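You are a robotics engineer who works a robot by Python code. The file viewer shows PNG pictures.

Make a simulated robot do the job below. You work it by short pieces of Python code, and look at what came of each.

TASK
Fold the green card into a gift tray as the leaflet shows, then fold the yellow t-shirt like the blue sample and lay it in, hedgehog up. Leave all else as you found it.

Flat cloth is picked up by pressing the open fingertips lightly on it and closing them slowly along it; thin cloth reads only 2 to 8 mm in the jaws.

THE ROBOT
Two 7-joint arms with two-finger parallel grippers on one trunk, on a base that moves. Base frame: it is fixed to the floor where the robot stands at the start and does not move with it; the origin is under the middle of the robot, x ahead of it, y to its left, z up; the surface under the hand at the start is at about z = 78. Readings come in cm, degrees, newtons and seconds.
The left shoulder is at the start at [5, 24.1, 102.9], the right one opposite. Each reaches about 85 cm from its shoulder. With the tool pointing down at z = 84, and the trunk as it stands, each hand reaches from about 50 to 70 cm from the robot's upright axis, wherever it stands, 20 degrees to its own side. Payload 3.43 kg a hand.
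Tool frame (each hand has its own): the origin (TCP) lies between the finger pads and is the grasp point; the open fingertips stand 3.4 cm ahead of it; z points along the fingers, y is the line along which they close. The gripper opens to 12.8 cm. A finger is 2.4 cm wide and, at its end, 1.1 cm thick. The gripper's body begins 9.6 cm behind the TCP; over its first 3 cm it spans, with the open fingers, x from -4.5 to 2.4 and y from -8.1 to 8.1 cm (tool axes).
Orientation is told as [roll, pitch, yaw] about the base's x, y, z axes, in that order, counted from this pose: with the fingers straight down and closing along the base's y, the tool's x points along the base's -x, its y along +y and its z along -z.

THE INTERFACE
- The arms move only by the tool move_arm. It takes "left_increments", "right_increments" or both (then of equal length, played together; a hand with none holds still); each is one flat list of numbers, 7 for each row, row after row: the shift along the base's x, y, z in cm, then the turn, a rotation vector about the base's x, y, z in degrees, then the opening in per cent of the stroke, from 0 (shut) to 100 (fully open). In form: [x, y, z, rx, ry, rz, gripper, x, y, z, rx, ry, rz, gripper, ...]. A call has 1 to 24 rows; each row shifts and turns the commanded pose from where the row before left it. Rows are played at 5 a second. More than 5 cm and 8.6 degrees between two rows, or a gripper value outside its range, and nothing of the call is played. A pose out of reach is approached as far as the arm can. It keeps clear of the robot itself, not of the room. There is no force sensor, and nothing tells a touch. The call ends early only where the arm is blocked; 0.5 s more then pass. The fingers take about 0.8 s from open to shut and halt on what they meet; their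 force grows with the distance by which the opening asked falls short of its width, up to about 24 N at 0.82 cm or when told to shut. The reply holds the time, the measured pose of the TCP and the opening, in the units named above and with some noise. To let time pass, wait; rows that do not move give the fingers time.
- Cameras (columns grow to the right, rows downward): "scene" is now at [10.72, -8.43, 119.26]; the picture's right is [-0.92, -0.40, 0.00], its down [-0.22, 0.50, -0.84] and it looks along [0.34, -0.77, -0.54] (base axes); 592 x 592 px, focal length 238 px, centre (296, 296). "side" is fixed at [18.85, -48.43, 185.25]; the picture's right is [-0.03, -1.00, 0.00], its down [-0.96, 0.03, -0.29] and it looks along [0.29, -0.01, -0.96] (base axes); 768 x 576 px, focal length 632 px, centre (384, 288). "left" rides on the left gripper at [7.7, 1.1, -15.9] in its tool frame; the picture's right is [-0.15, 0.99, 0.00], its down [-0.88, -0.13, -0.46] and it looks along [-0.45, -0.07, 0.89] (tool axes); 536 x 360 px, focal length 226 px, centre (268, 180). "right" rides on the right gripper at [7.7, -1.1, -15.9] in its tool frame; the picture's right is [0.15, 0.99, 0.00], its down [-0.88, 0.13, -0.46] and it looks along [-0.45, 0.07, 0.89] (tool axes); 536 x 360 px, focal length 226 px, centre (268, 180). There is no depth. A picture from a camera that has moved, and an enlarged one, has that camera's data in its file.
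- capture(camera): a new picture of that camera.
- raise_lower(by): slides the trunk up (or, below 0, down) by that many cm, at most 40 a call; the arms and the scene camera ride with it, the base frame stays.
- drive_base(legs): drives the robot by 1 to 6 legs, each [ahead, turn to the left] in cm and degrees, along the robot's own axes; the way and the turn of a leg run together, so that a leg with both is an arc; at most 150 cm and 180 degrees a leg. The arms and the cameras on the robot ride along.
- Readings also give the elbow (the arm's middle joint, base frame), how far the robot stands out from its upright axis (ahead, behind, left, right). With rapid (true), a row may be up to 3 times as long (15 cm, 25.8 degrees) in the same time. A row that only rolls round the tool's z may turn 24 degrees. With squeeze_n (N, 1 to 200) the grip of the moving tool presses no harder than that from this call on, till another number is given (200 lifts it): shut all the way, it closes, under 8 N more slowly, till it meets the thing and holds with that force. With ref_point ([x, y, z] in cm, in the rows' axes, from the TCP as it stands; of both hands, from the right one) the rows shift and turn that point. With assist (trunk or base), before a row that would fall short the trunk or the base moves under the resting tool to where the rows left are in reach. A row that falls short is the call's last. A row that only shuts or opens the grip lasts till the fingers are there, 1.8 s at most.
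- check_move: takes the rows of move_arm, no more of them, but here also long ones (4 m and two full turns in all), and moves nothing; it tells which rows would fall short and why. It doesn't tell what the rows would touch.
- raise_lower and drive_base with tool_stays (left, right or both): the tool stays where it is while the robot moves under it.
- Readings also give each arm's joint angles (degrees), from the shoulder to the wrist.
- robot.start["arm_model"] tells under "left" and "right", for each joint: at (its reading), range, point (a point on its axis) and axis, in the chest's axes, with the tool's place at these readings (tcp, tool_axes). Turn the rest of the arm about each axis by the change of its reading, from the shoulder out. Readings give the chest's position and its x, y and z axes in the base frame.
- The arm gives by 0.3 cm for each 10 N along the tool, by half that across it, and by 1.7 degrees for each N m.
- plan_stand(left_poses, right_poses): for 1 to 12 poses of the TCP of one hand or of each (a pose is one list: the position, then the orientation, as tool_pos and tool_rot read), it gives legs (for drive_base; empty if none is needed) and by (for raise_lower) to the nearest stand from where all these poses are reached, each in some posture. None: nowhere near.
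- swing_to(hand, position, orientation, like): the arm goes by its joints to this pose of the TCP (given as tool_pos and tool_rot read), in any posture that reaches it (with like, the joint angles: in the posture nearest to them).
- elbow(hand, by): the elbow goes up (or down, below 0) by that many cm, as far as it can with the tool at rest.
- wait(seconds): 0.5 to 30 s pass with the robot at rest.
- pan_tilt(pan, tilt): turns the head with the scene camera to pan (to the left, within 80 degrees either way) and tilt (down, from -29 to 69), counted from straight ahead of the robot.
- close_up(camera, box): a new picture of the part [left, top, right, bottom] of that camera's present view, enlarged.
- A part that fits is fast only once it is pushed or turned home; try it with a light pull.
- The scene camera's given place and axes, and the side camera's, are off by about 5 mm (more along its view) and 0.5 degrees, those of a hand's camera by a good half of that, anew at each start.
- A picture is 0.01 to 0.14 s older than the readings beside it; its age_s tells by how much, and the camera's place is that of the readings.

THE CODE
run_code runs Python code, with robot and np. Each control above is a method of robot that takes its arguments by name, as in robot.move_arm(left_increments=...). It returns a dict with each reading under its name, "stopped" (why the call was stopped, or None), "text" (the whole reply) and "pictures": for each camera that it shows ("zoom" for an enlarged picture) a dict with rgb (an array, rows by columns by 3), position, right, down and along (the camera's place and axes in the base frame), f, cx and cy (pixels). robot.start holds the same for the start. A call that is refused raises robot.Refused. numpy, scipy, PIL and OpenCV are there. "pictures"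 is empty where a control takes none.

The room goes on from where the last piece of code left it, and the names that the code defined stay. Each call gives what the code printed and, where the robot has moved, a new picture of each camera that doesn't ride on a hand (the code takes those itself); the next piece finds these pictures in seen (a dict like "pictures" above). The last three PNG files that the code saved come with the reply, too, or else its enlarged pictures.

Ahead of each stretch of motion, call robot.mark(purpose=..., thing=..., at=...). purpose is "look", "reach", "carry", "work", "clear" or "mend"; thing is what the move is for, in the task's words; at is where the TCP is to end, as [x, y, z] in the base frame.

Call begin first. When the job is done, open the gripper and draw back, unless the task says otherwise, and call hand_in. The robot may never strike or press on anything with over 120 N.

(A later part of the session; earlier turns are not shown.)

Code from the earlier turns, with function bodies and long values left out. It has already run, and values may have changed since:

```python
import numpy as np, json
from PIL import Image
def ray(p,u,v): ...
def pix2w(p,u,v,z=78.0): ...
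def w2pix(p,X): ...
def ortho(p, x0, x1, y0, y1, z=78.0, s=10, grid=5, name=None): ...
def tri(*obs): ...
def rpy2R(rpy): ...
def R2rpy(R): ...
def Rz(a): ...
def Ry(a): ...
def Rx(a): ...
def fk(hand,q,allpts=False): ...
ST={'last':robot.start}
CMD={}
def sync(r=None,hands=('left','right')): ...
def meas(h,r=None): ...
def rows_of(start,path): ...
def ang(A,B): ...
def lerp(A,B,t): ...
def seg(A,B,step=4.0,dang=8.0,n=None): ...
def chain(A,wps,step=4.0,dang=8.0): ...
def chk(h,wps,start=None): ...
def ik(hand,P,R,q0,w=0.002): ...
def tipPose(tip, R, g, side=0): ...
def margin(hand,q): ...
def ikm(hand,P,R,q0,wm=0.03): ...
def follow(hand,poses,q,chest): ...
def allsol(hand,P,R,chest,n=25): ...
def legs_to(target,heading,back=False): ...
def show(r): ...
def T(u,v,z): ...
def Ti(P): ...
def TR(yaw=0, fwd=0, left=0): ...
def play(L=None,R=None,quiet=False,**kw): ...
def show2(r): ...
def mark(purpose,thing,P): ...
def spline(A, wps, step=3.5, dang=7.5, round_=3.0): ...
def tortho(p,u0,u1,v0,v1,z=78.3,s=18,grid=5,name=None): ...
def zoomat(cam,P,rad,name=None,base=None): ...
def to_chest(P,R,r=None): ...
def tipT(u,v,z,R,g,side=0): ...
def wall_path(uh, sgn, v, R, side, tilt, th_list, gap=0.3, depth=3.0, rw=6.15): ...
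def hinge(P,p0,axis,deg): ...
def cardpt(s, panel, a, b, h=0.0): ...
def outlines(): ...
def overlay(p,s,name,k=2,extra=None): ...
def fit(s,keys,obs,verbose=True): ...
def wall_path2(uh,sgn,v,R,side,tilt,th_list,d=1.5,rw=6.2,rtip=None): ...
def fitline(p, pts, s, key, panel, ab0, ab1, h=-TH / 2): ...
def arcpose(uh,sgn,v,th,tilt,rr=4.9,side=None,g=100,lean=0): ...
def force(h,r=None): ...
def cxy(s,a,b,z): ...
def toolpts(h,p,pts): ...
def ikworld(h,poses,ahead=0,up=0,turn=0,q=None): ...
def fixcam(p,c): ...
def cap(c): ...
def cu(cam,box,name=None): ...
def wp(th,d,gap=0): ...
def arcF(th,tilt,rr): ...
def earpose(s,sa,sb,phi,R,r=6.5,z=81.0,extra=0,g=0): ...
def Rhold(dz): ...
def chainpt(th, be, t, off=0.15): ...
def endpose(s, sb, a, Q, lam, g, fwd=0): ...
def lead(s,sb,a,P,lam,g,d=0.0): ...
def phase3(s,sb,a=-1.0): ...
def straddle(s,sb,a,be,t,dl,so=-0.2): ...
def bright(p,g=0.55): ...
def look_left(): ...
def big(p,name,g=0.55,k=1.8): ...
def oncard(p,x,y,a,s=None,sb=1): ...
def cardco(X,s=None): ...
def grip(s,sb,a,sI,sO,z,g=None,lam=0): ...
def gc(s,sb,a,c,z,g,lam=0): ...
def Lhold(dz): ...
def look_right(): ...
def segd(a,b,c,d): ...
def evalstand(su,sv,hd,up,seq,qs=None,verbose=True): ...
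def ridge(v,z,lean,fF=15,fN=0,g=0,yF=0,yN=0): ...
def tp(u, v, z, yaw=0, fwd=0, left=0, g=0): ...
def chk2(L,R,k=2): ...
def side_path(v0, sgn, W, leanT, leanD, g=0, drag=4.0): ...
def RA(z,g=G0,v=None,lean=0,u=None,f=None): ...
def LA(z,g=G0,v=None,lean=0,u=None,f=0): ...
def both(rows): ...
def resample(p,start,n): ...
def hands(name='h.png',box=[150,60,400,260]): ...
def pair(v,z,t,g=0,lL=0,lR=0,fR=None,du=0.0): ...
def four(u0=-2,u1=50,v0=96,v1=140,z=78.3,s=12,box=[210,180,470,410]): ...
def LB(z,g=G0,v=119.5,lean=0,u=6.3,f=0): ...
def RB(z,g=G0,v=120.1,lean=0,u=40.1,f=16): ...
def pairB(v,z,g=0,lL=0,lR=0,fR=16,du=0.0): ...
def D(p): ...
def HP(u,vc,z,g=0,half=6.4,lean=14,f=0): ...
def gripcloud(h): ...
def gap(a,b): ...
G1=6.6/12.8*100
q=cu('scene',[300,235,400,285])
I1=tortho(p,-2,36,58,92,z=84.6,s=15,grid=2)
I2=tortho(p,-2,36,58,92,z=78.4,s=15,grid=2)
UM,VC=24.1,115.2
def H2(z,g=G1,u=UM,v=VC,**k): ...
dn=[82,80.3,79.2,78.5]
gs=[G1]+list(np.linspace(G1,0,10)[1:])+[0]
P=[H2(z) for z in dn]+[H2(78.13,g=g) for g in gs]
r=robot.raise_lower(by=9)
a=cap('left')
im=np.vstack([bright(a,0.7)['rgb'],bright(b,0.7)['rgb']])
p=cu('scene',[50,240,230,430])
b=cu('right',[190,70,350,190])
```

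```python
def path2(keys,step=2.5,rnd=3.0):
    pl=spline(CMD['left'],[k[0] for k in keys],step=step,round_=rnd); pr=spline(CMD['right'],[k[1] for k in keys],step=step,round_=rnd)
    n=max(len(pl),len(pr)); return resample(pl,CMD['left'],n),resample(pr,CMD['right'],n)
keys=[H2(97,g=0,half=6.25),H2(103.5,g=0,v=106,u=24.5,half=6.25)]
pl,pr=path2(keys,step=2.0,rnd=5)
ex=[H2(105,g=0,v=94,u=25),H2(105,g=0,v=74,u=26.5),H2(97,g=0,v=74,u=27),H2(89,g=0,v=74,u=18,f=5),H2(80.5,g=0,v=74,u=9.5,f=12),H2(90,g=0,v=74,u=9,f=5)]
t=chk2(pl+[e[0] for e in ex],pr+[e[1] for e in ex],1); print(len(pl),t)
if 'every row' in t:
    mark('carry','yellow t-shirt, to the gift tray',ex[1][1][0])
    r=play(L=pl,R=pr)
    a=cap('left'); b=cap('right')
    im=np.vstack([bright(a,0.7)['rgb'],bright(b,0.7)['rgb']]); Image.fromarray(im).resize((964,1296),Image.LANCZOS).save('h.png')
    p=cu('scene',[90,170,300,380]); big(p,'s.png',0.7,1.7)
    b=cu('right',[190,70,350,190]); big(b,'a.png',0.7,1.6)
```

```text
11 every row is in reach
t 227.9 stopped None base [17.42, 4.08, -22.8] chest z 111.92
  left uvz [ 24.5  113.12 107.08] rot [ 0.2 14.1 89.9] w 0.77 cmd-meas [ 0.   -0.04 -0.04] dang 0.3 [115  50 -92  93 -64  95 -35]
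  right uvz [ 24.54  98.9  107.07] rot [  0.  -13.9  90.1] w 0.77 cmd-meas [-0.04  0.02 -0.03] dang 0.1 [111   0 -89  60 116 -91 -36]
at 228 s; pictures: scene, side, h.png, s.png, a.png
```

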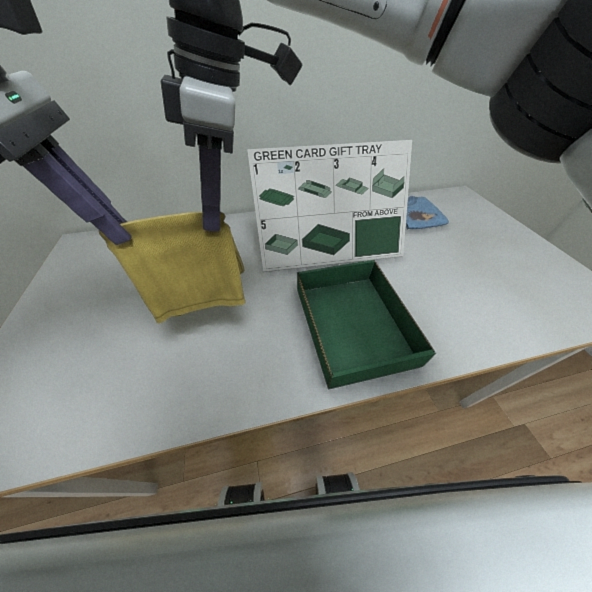

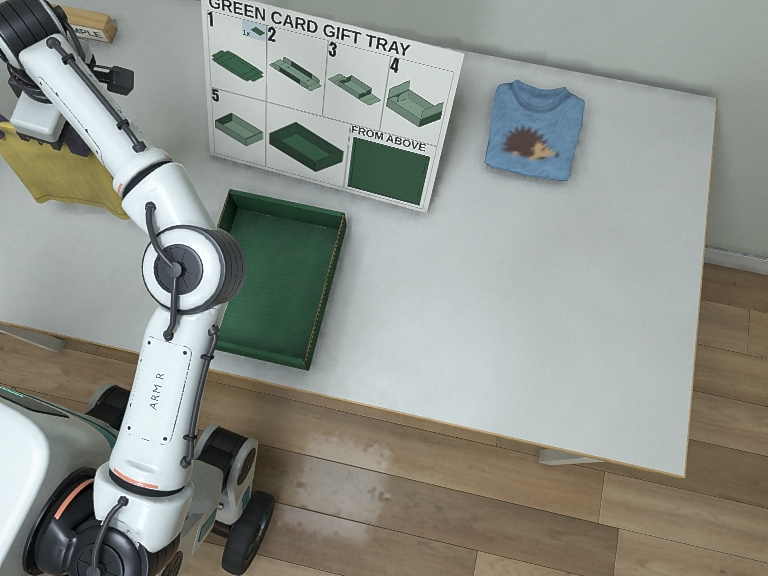

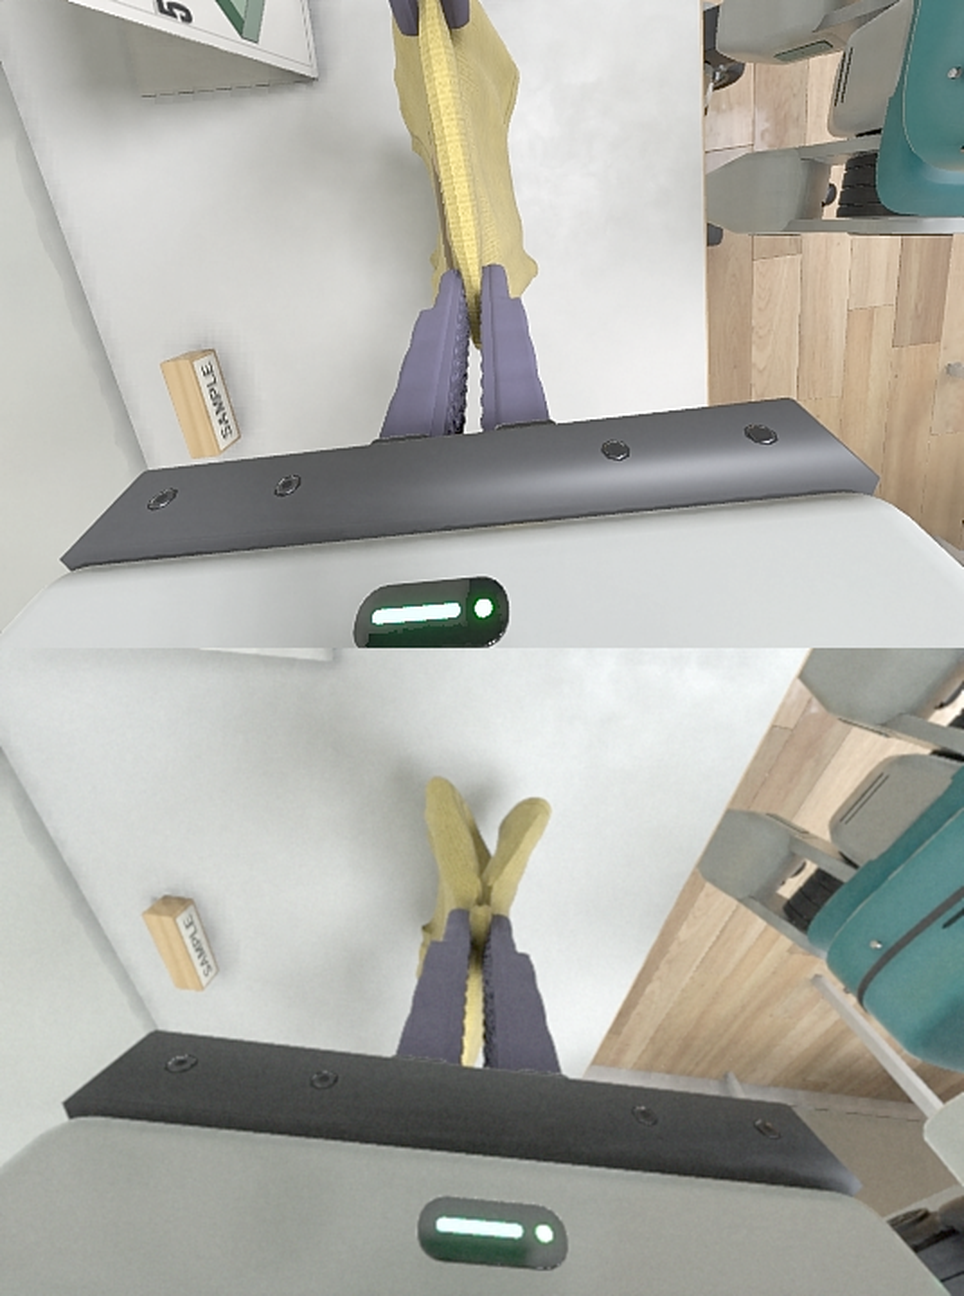

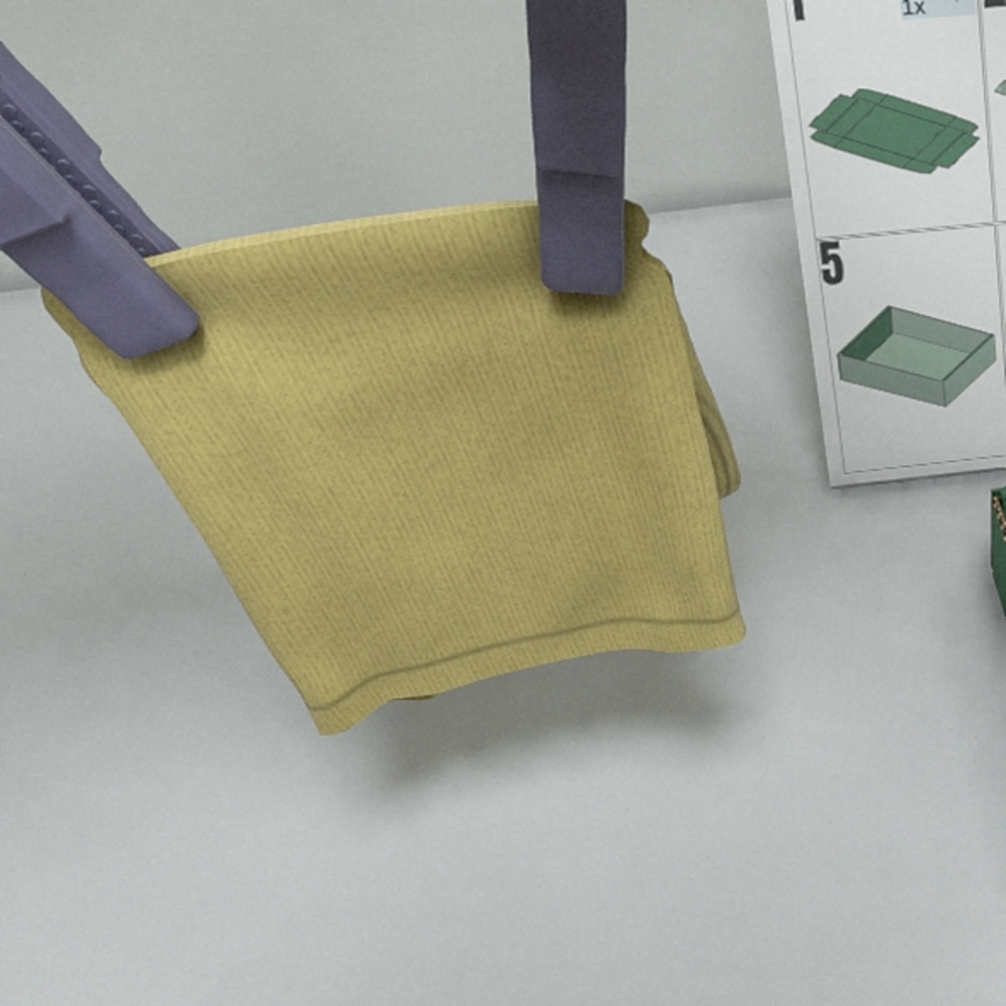

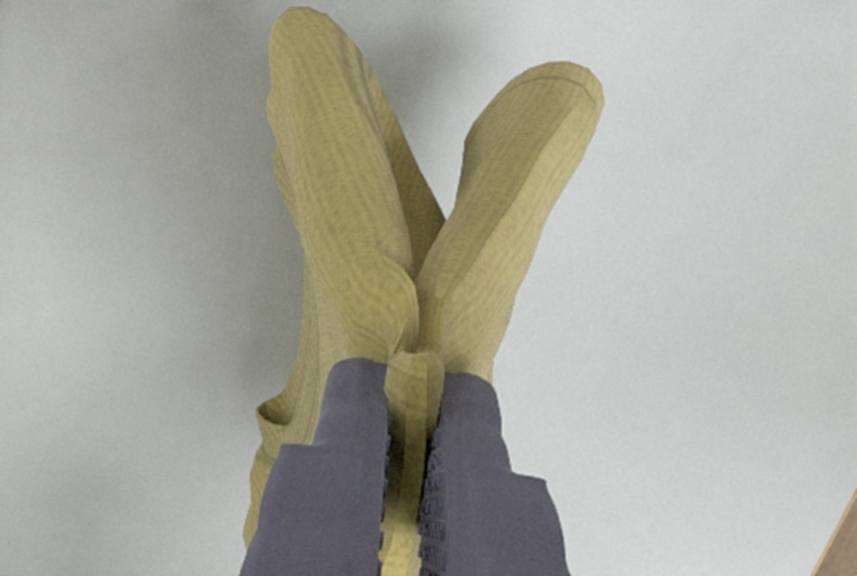

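```python
a=cap('left'); b=cap('right'); p=cu('scene',[90,170,300,380]); d=cu('side',[0,80,200,280])
Is=[tortho(x,14,36,92,120,z=87.7,s=20,grid=2) for x in (a,b,p,d)]
Image.fromarray(np.vstack([np.hstack([np.array(Is[0]),np.array(Is[1])]),np.hstack([np.array(Is[2]),np.array(Is[3])])])).save('o.png')
```

```text
at 228 s; pictures: o.png
```

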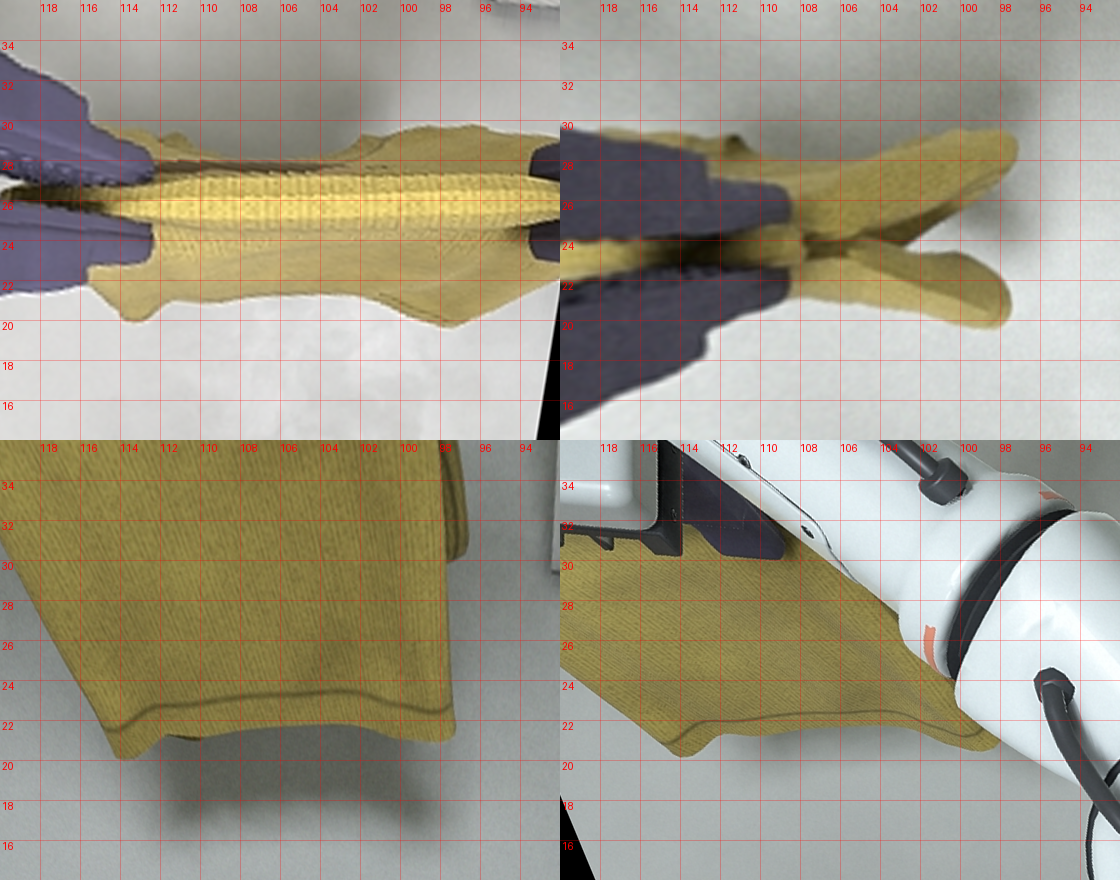

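```python
def H3(u,z,f=0,v=74.1,g=0,**k): return HP(u,v,z,g=g,half=k.pop('half',6.25),f=f,**k)
keys=[H3(24,105,v=94,f=2),H3(23,105,v=77.5,f=5),H3(23,103.6,f=6),H3(23.5,99,f=9),H3(28.6,96.8,f=16)]
pl,pr=path2(keys,step=2.3,rnd=2.5)
ex=[H3(28.6,94.3,f=16),H3(22,93,f=16),H3(14,87,f=12),H3(8.9,80.5,f=8),H3(8.9,90,f=5)]
t=chk2(pl+[e[0] for e in ex],pr+[e[1] for e in ex],2); print(len(pl),t)
for a in pl: print(np.round(Ti(a[0]+a[1][:,2]*3.4),1),end=' ')
if 'every row' in t:
    mark('carry','yellow t-shirt, into the gift tray',pr[-1][0])
    r=play(L=pl,R=pr)
    a=cap('left'); b=cap('right')
    im=np.vstack([bright(a,0.7)['rgb'],bright(b,0.7)['rgb']]); Image.fromarray(im).resize((964,1296),Image.LANCZOS).save('h.png')
    p=cu('scene',[270,190,450,390]); big(p,'s.png',0.7,1.7)
    b=cu('right',[190,70,350,190]); big(b,'a.png',0.7,1.6)
```

```text
18 every row is in reach
[ 24.4 110.  104. ] [ 24.3 107.7 104.3] [ 24.2 105.4 104.6] [ 24.1 103.2 104.9] [ 24.  100.9 105.1] [ 23.9  98.6 105.2] [ 23.8  96.3 105.2] [ 23.6  94.  105.2] [ 23.5  91.7 105.2] [ 23.3  89.5 105.2] [ 23.2  87.2 105.2] [ 23.1  84.9 105.2] [ 23.   82.6 104.8] [ 23.1  80.8 103.5] [ 23.3  80.4 101.3] [24.3 80.3 99.2] [26.4 80.3 98. ] [28.6 80.3 97. ] t 232.3 stopped None base [17.42, 4.09, -22.8] chest z 111.75
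  left uvz [ 27.67  81.17 100.26] rot [-16.1  13.3  86.3] w 0.77 cmd-meas [ 0.02 -0.   -0.05] dang 0.4 [ 111    1 -100   70  -79   71  -14]
  right uvz [ 27.76  66.96 100.18] rot [-16.6 -13.7  94. ] w 0.74 cmd-meas [-0.07  0.06  0.03] dang 0.3 [103  49 -91  86 103 -79 -63]
at 235 s; pictures: scene, side, h.png, s.png, a.png
```

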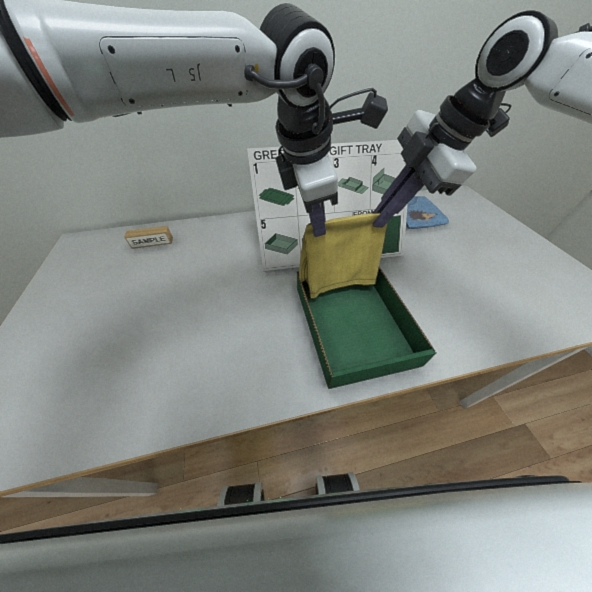

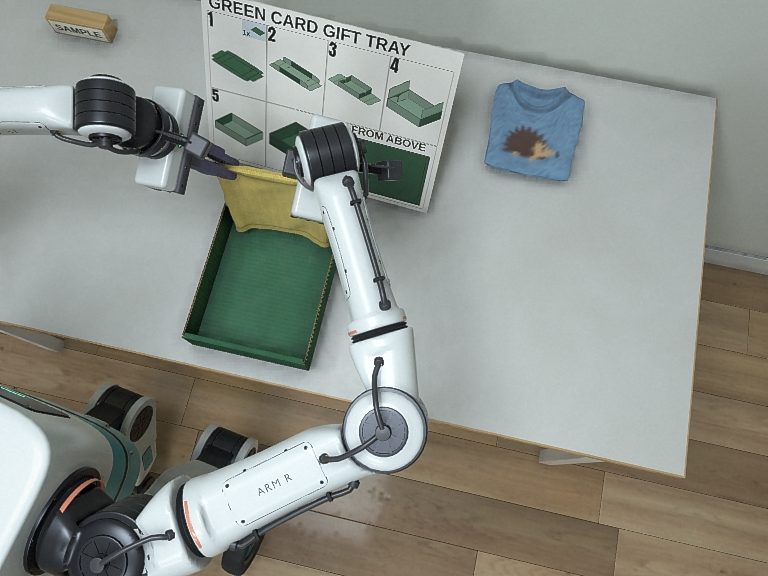

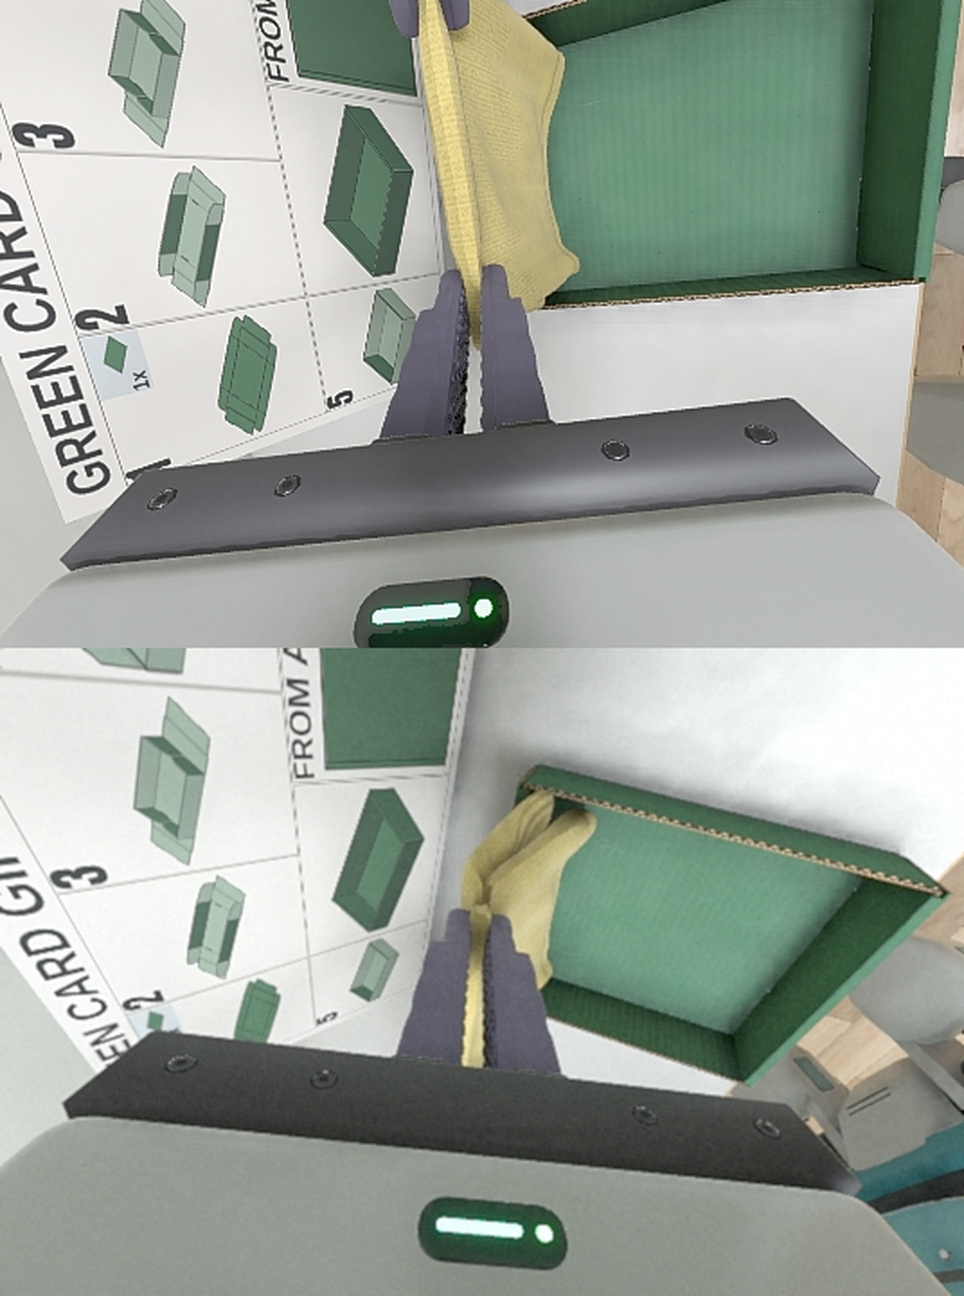

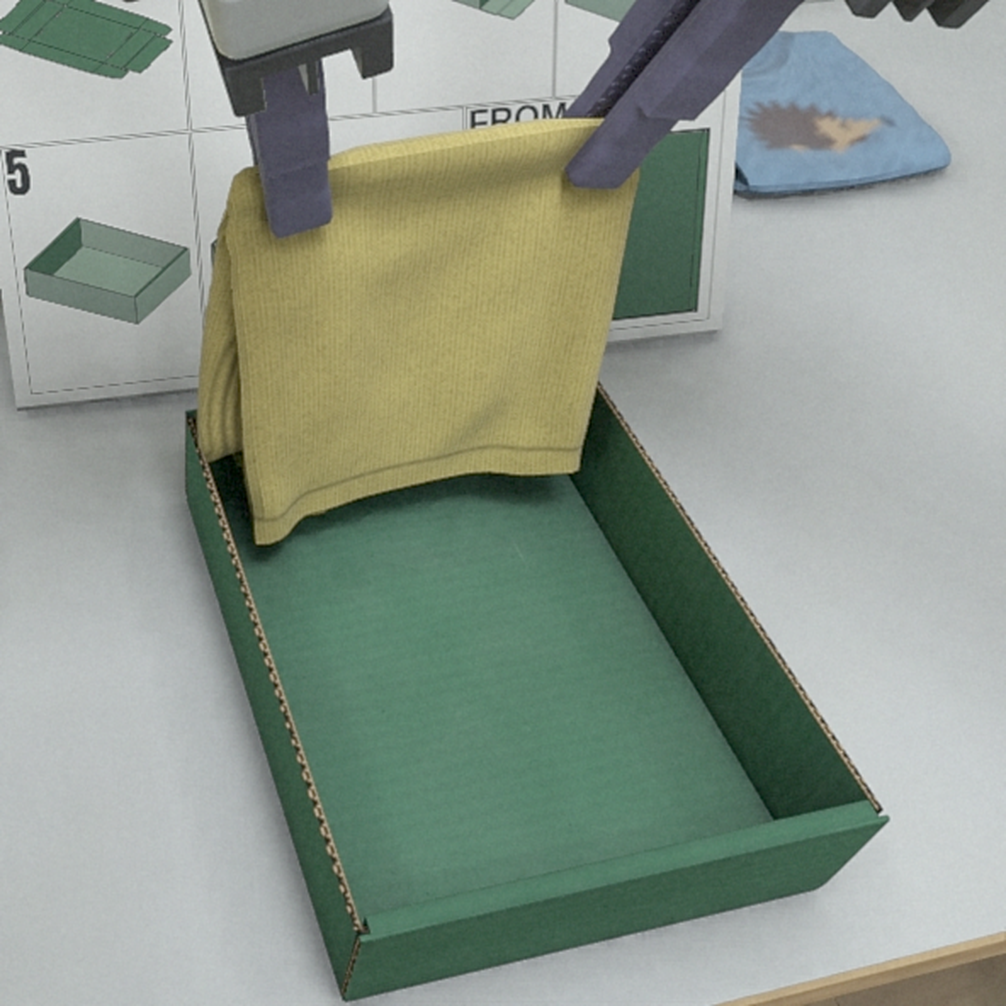

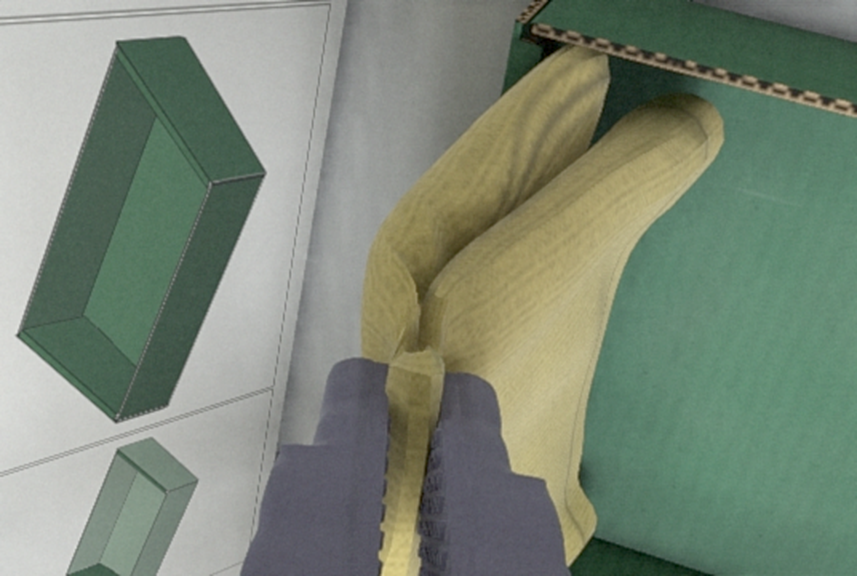

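```python
a=cap('left'); b=cap('right'); p=cu('scene',[270,190,450,390]); d=cu('side',[170,150,370,380])
Is=[tortho(x,14,36,60,88,z=81.0,s=20,grid=2) for x in (a,b,p,d)]
Image.fromarray(np.vstack([np.hstack([np.array(Is[0]),np.array(Is[1])]),np.hstack([np.array(Is[2]),np.array(Is[3])])])).save('o.png')
```

```text
at 238 s; pictures: o.png
```

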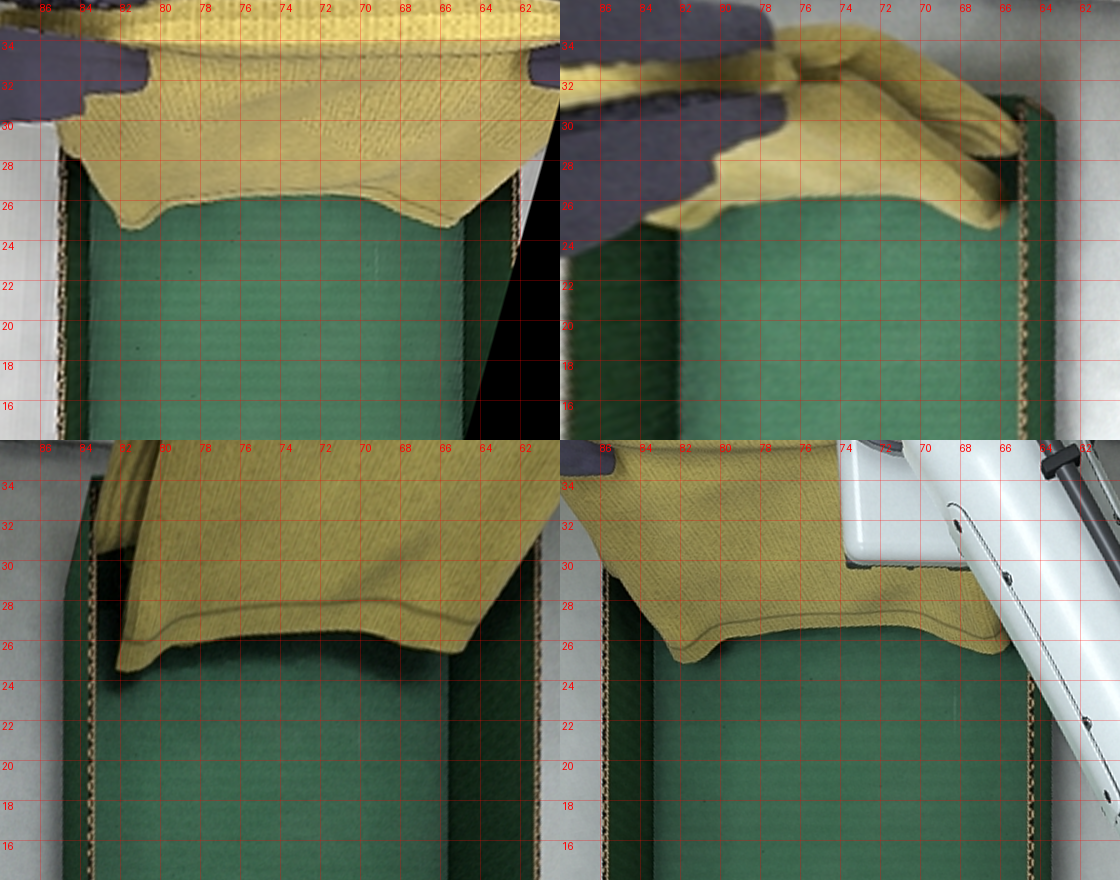

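```python
keys=[H3(28.6,94.1,f=16),H3(25.5,93.7,f=17),H3(22,92.6,f=18),H3(17.5,89.5,f=17)]
pl,pr=path2(keys,step=1.4,rnd=1.2)
t=chk2(pl,pr,1); print(len(pl),t)
if 'every row' in t:
    mark('carry','yellow t-shirt, lay it in the gift tray',H3(9,80.6,f=8)[1][0])
    r=play(L=pl,R=pr)
    a=cap('left'); b=cap('right')
    im=np.vstack([bright(a,0.7)['rgb'],bright(b,0.7)['rgb']]); Image.fromarray(im).resize((964,1296),Image.LANCZOS).save('h.png')
    p=cu('scene',[270,210,450,390]); big(p,'s.png',0.7,1.7)
    b=cu('right',[170,50,350,190]); big(b,'a.png',0.7,1.6)
```

```text
11 every row is in reach
t 240.2 stopped None base [17.42, 4.08, -22.8] chest z 111.87
  left uvz [16.45 81.17 92.94] rot [-17.4  13.1  86.1] w 0.77 cmd-meas [ 0.09 -0.   -0.04] dang 0.4 [ 112    1 -105   98  -90   63   14]
  right uvz [16.54 66.96 92.85] rot [-17.7 -13.8  94.2] w 0.74 cmd-meas [-0.    0.06  0.05] dang 0.5 [ 96  69 -92 117  94 -70 -52]
at 240 s; pictures: scene, side, h.png, s.png, a.png
```

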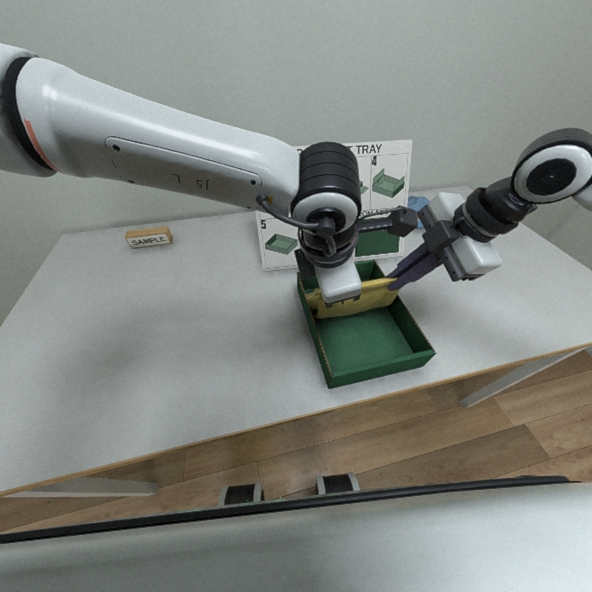

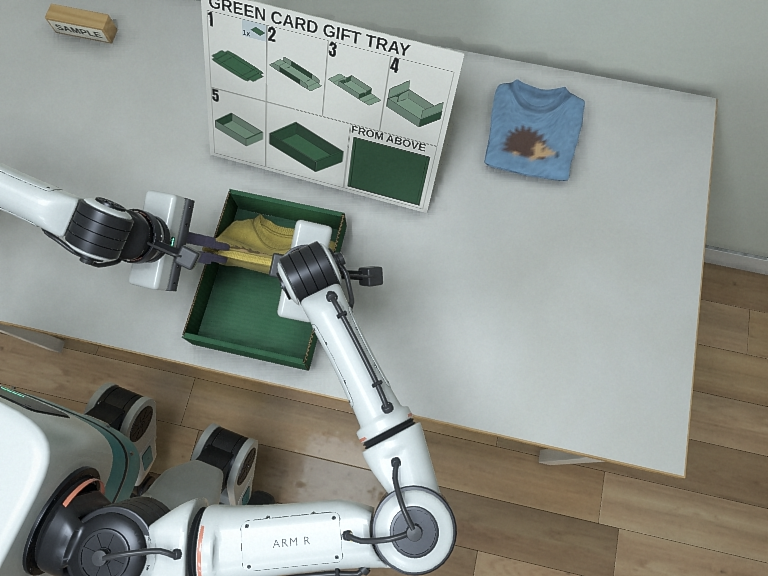

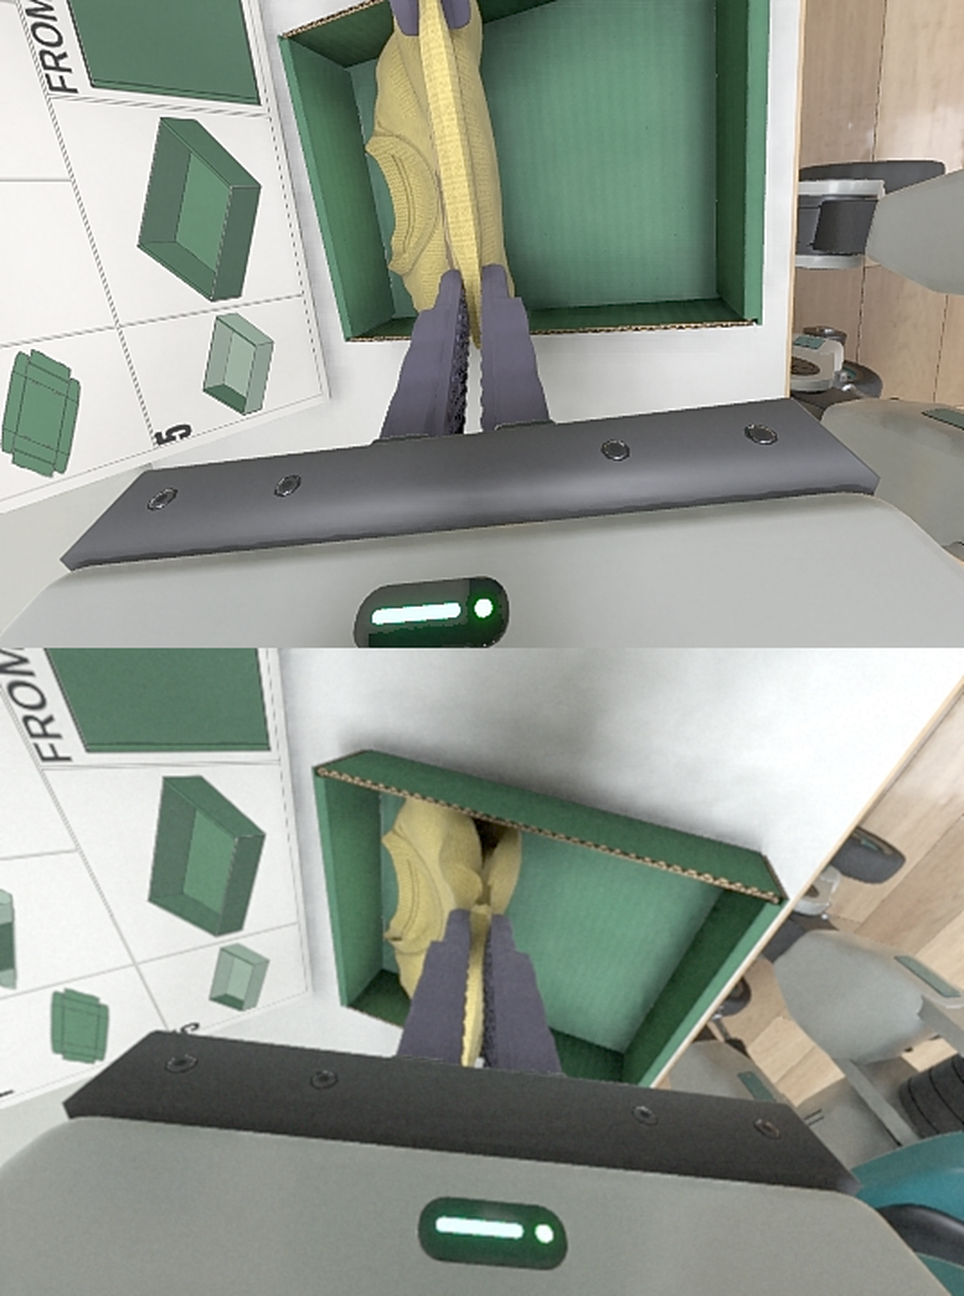

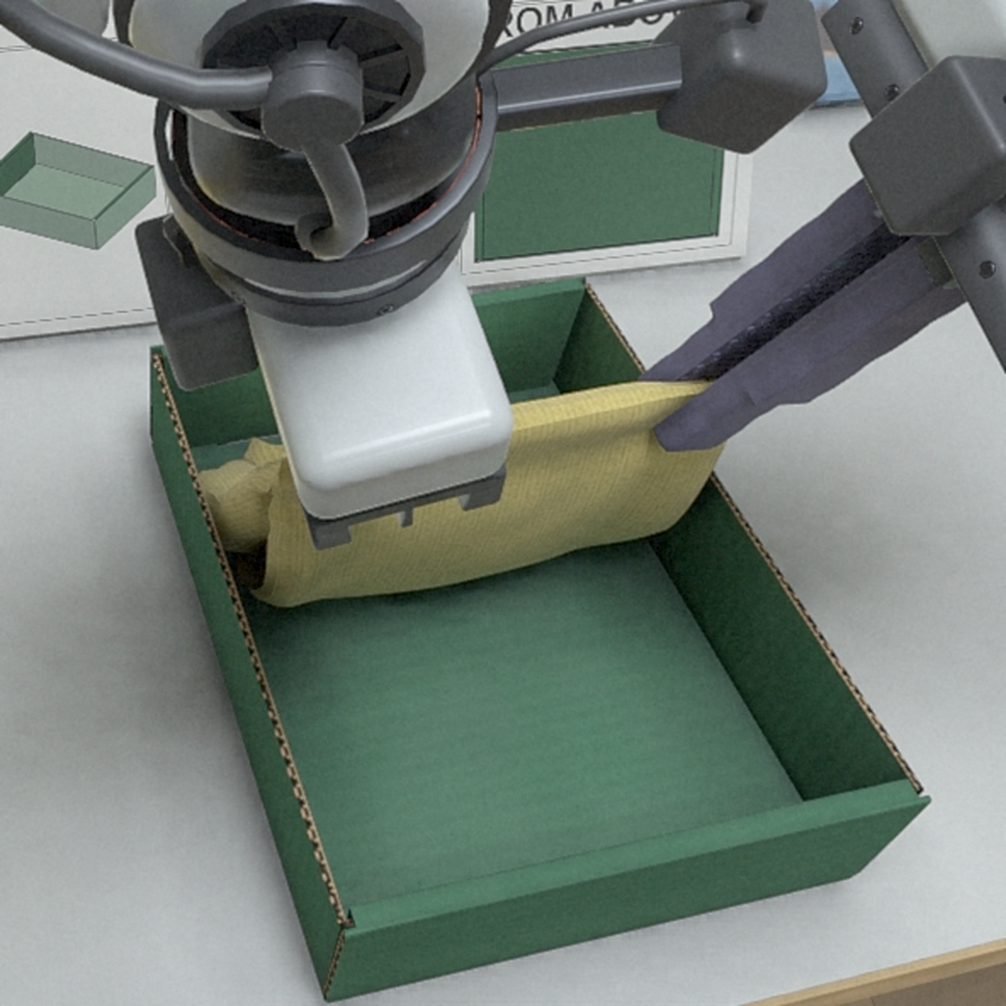

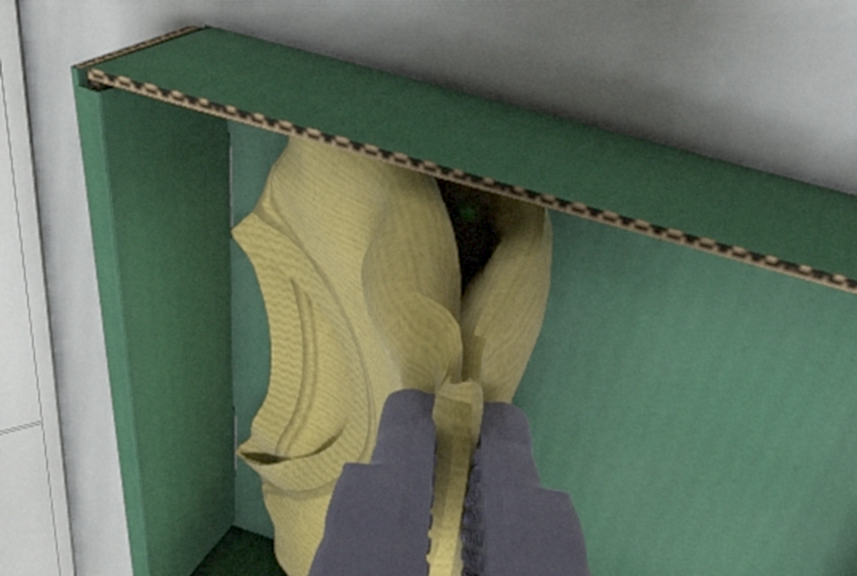

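```python
keys=[H3(13.2,85.3,f=15),H3(10.6,82.4,f=12),H3(9.2,80.6,f=9)]
pl,pr=path2(keys,step=1.4,rnd=1.2)
t=chk2(pl,pr,1); print(len(pl),t)
if 'every row' in t:
    r=play(L=pl,R=pr)
    a=cap('left'); b=cap('right')
    im=np.vstack([bright(a,0.7)['rgb'],bright(b,0.7)['rgb']]); Image.fromarray(im).resize((964,1296),Image.LANCZOS).save('h.png')
    d=cu('side',[160,170,370,380]); big(d,'s.png',0.7,1.5)
    b=cu('right',[170,50,350,190]); big(b,'a.png',0.7,1.6)
    print(force('left'),force('right'))
```

```text
9 every row is in reach
t 242.7 stopped None base [17.42, 4.08, -22.8] chest z 111.82
  left uvz [ 8.62 81.13 84.11] rot [-9.2 13.5 88. ] w 0.77 cmd-meas [ 0.06  0.04 -0.01] dang 0.4 [ 103   -3 -110  104  -97   58   27]
  right uvz [ 8.68 66.98 84.07] rot [ -9.3 -14.2  92.1] w 0.74 cmd-meas [0.01 0.05 0.03] dang 0.4 [  89   76 -100  126   89  -65  -50]
[-4.17 -2.73  0.34] [-0.54 -3.56 -1.54]
at 243 s; pictures: scene, side, h.png, s.png, a.png
```

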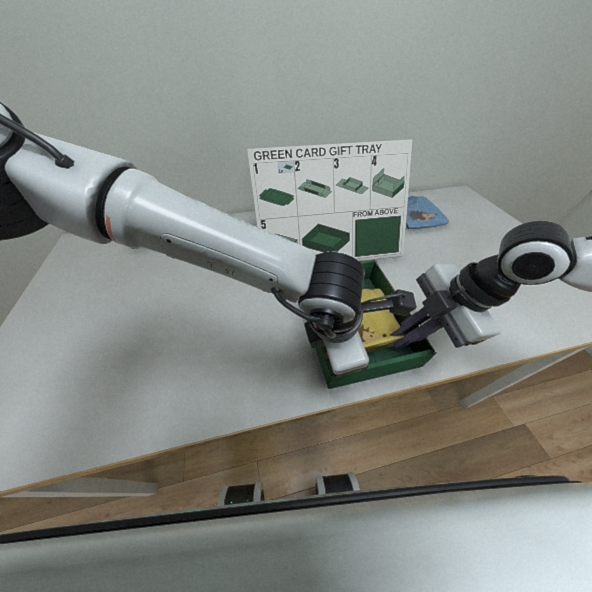

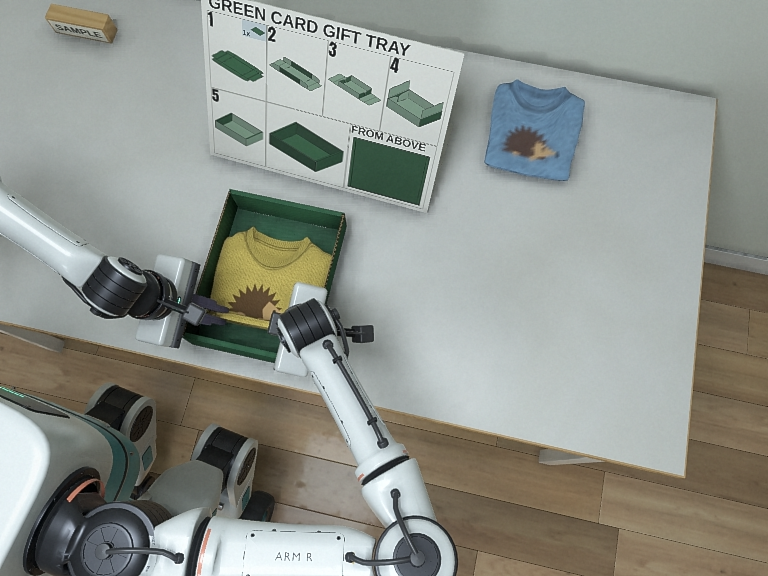

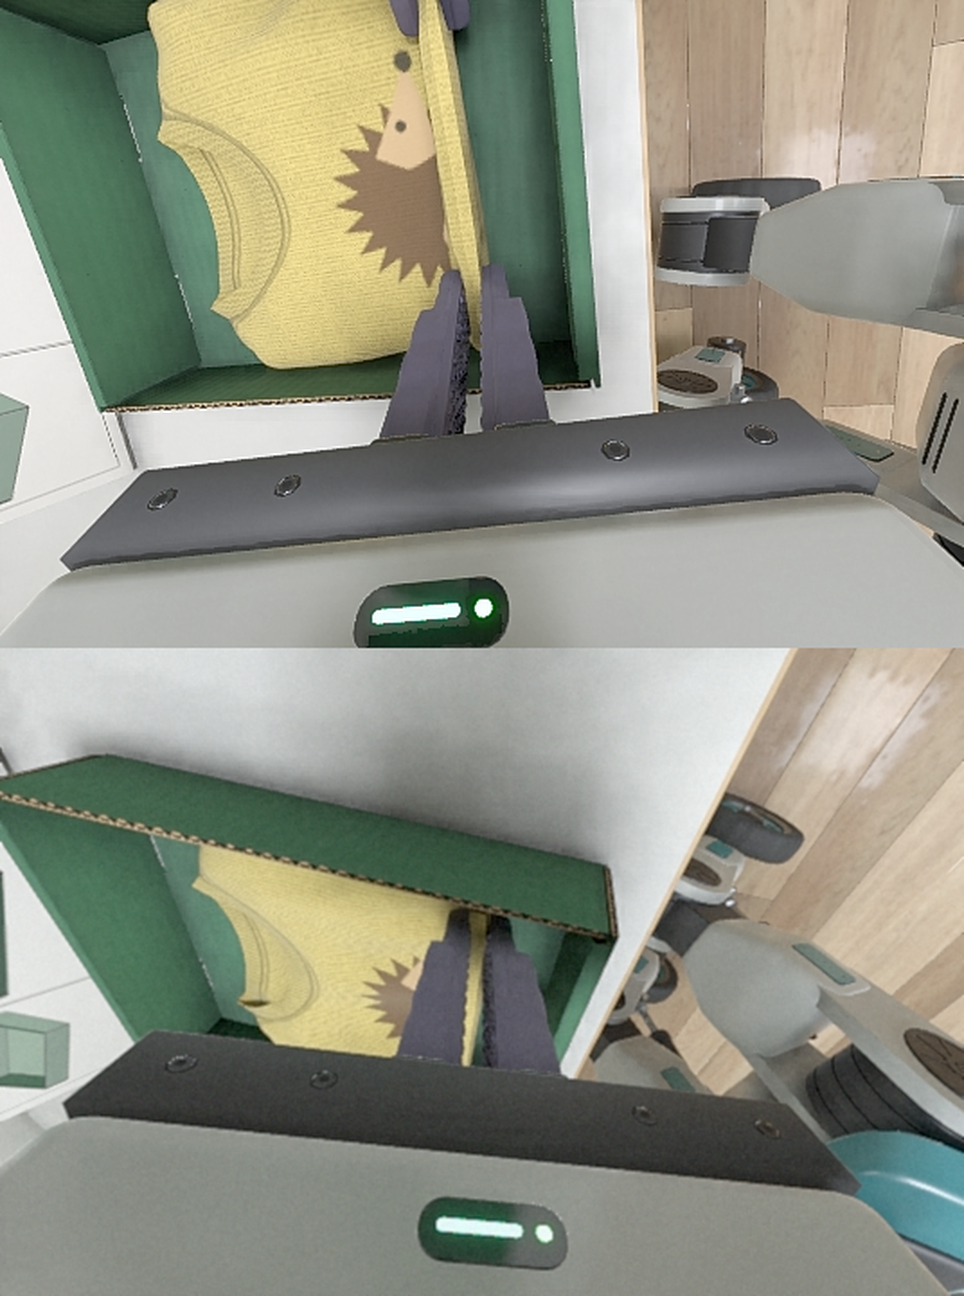

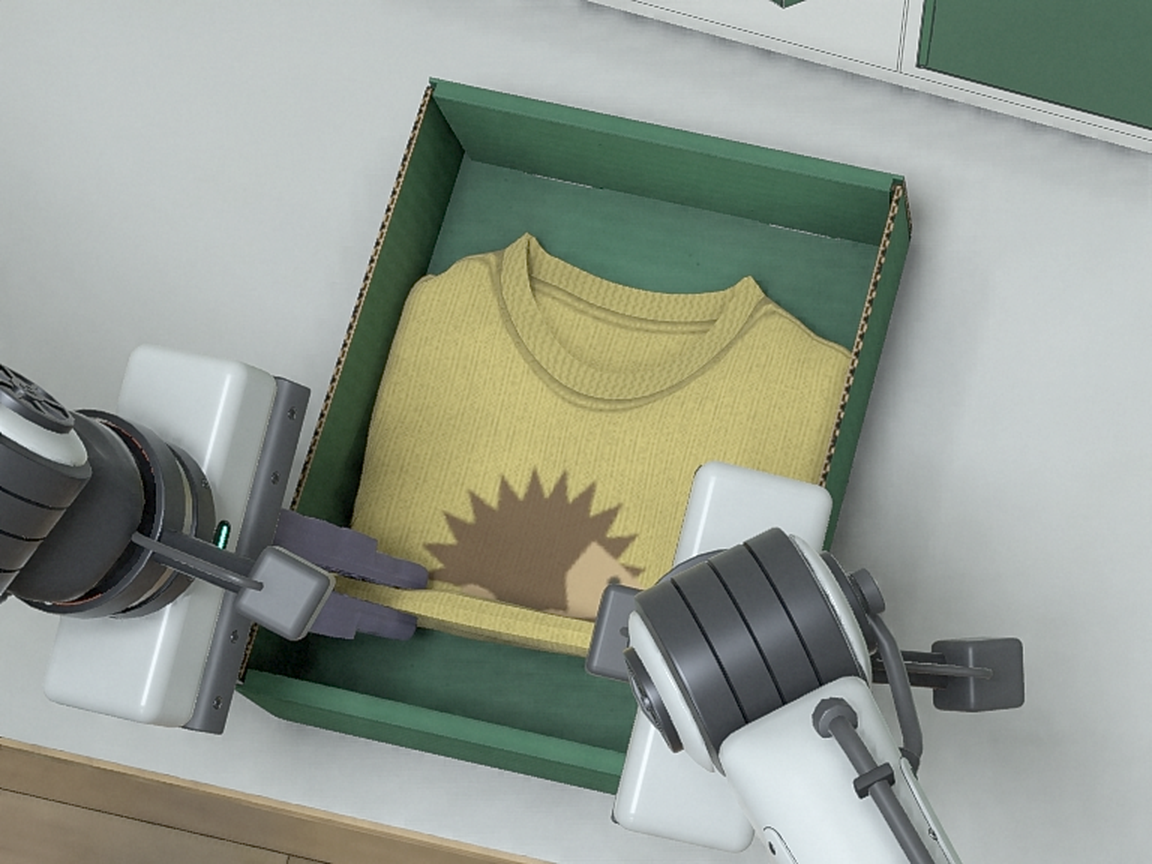

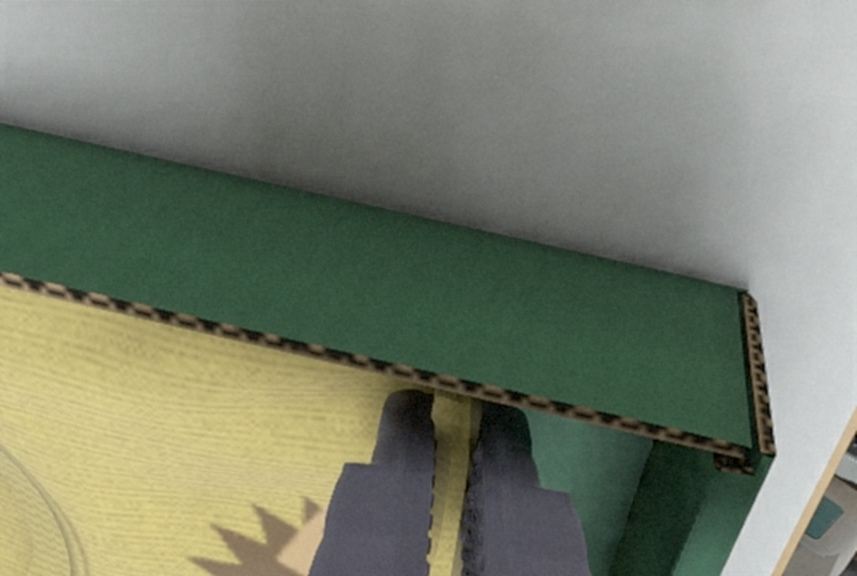

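```python
z=cu('left',[280,20,360,220]); big(z,'n.png',0.5,1.5)
rel=[H3(8.8,80.6,f=9,g=12),H3(8.5,80.7,f=8,g=17),H3(8.5,80.7,f=8,g=17),H3(8.3,81.8,f=7,g=17),H3(8.2,83.3,f=6,g=17),H3(8.2,85.3,f=5,g=18),H3(8.2,87.8,f=4,g=24)]
endL=tp(10,104,97,yaw=70,left=-8,g=100); endR=tp(8,54,97,yaw=70,left=8,g=100)
pl=spline(rel[-1][0],[tp(8.5,84,93,yaw=88,fwd=2,left=-13,g=50),endL]); pr=spline(rel[-1][1],[tp(8.2,65,93,yaw=88,fwd=2,left=13,g=50),endR])
n=max(len(pl),len(pr)); pl=resample(pl,rel[-1][0],n); pr=resample(pr,rel[-1][1],n)
L_=[k[0] for k in rel]+pl; R_=[k[1] for k in rel]+pr
t=chk2(L_,R_,1); print(len(L_),t)
if 'every row' in t:
    mark('clear','yellow t-shirt in the gift tray',endR[0])
    r=play(L=L_,R=R_)
    p=cu('scene',[280,240,450,400]); big(p,'s.png',0.7,1.7)
    d=cu('side',[160,170,370,380]); big(d,'d.png',0.7,1.5)
```

```text
15 every row is in reach
t 246.2 stopped None base [17.42, 4.08, -22.8] chest z 111.86
  left uvz [  9.94 104.48 100.43] rot [-2.5  7.5 70. ] w 12.79 cmd-meas [ 0.06 -0.   -0.06] dang 0.3 [115  44 -92 125 -66  84 -20]
  right uvz [  7.98  53.42 100.42] rot [ 2.6 -7.7 69.9] w 12.77 cmd-meas [ 0.02  0.11 -0.05] dang 0.2 [ 108   78  -89  104  106 -104  -49]
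at 246 s; pictures: scene, side, n.png, s.png, d.png
```

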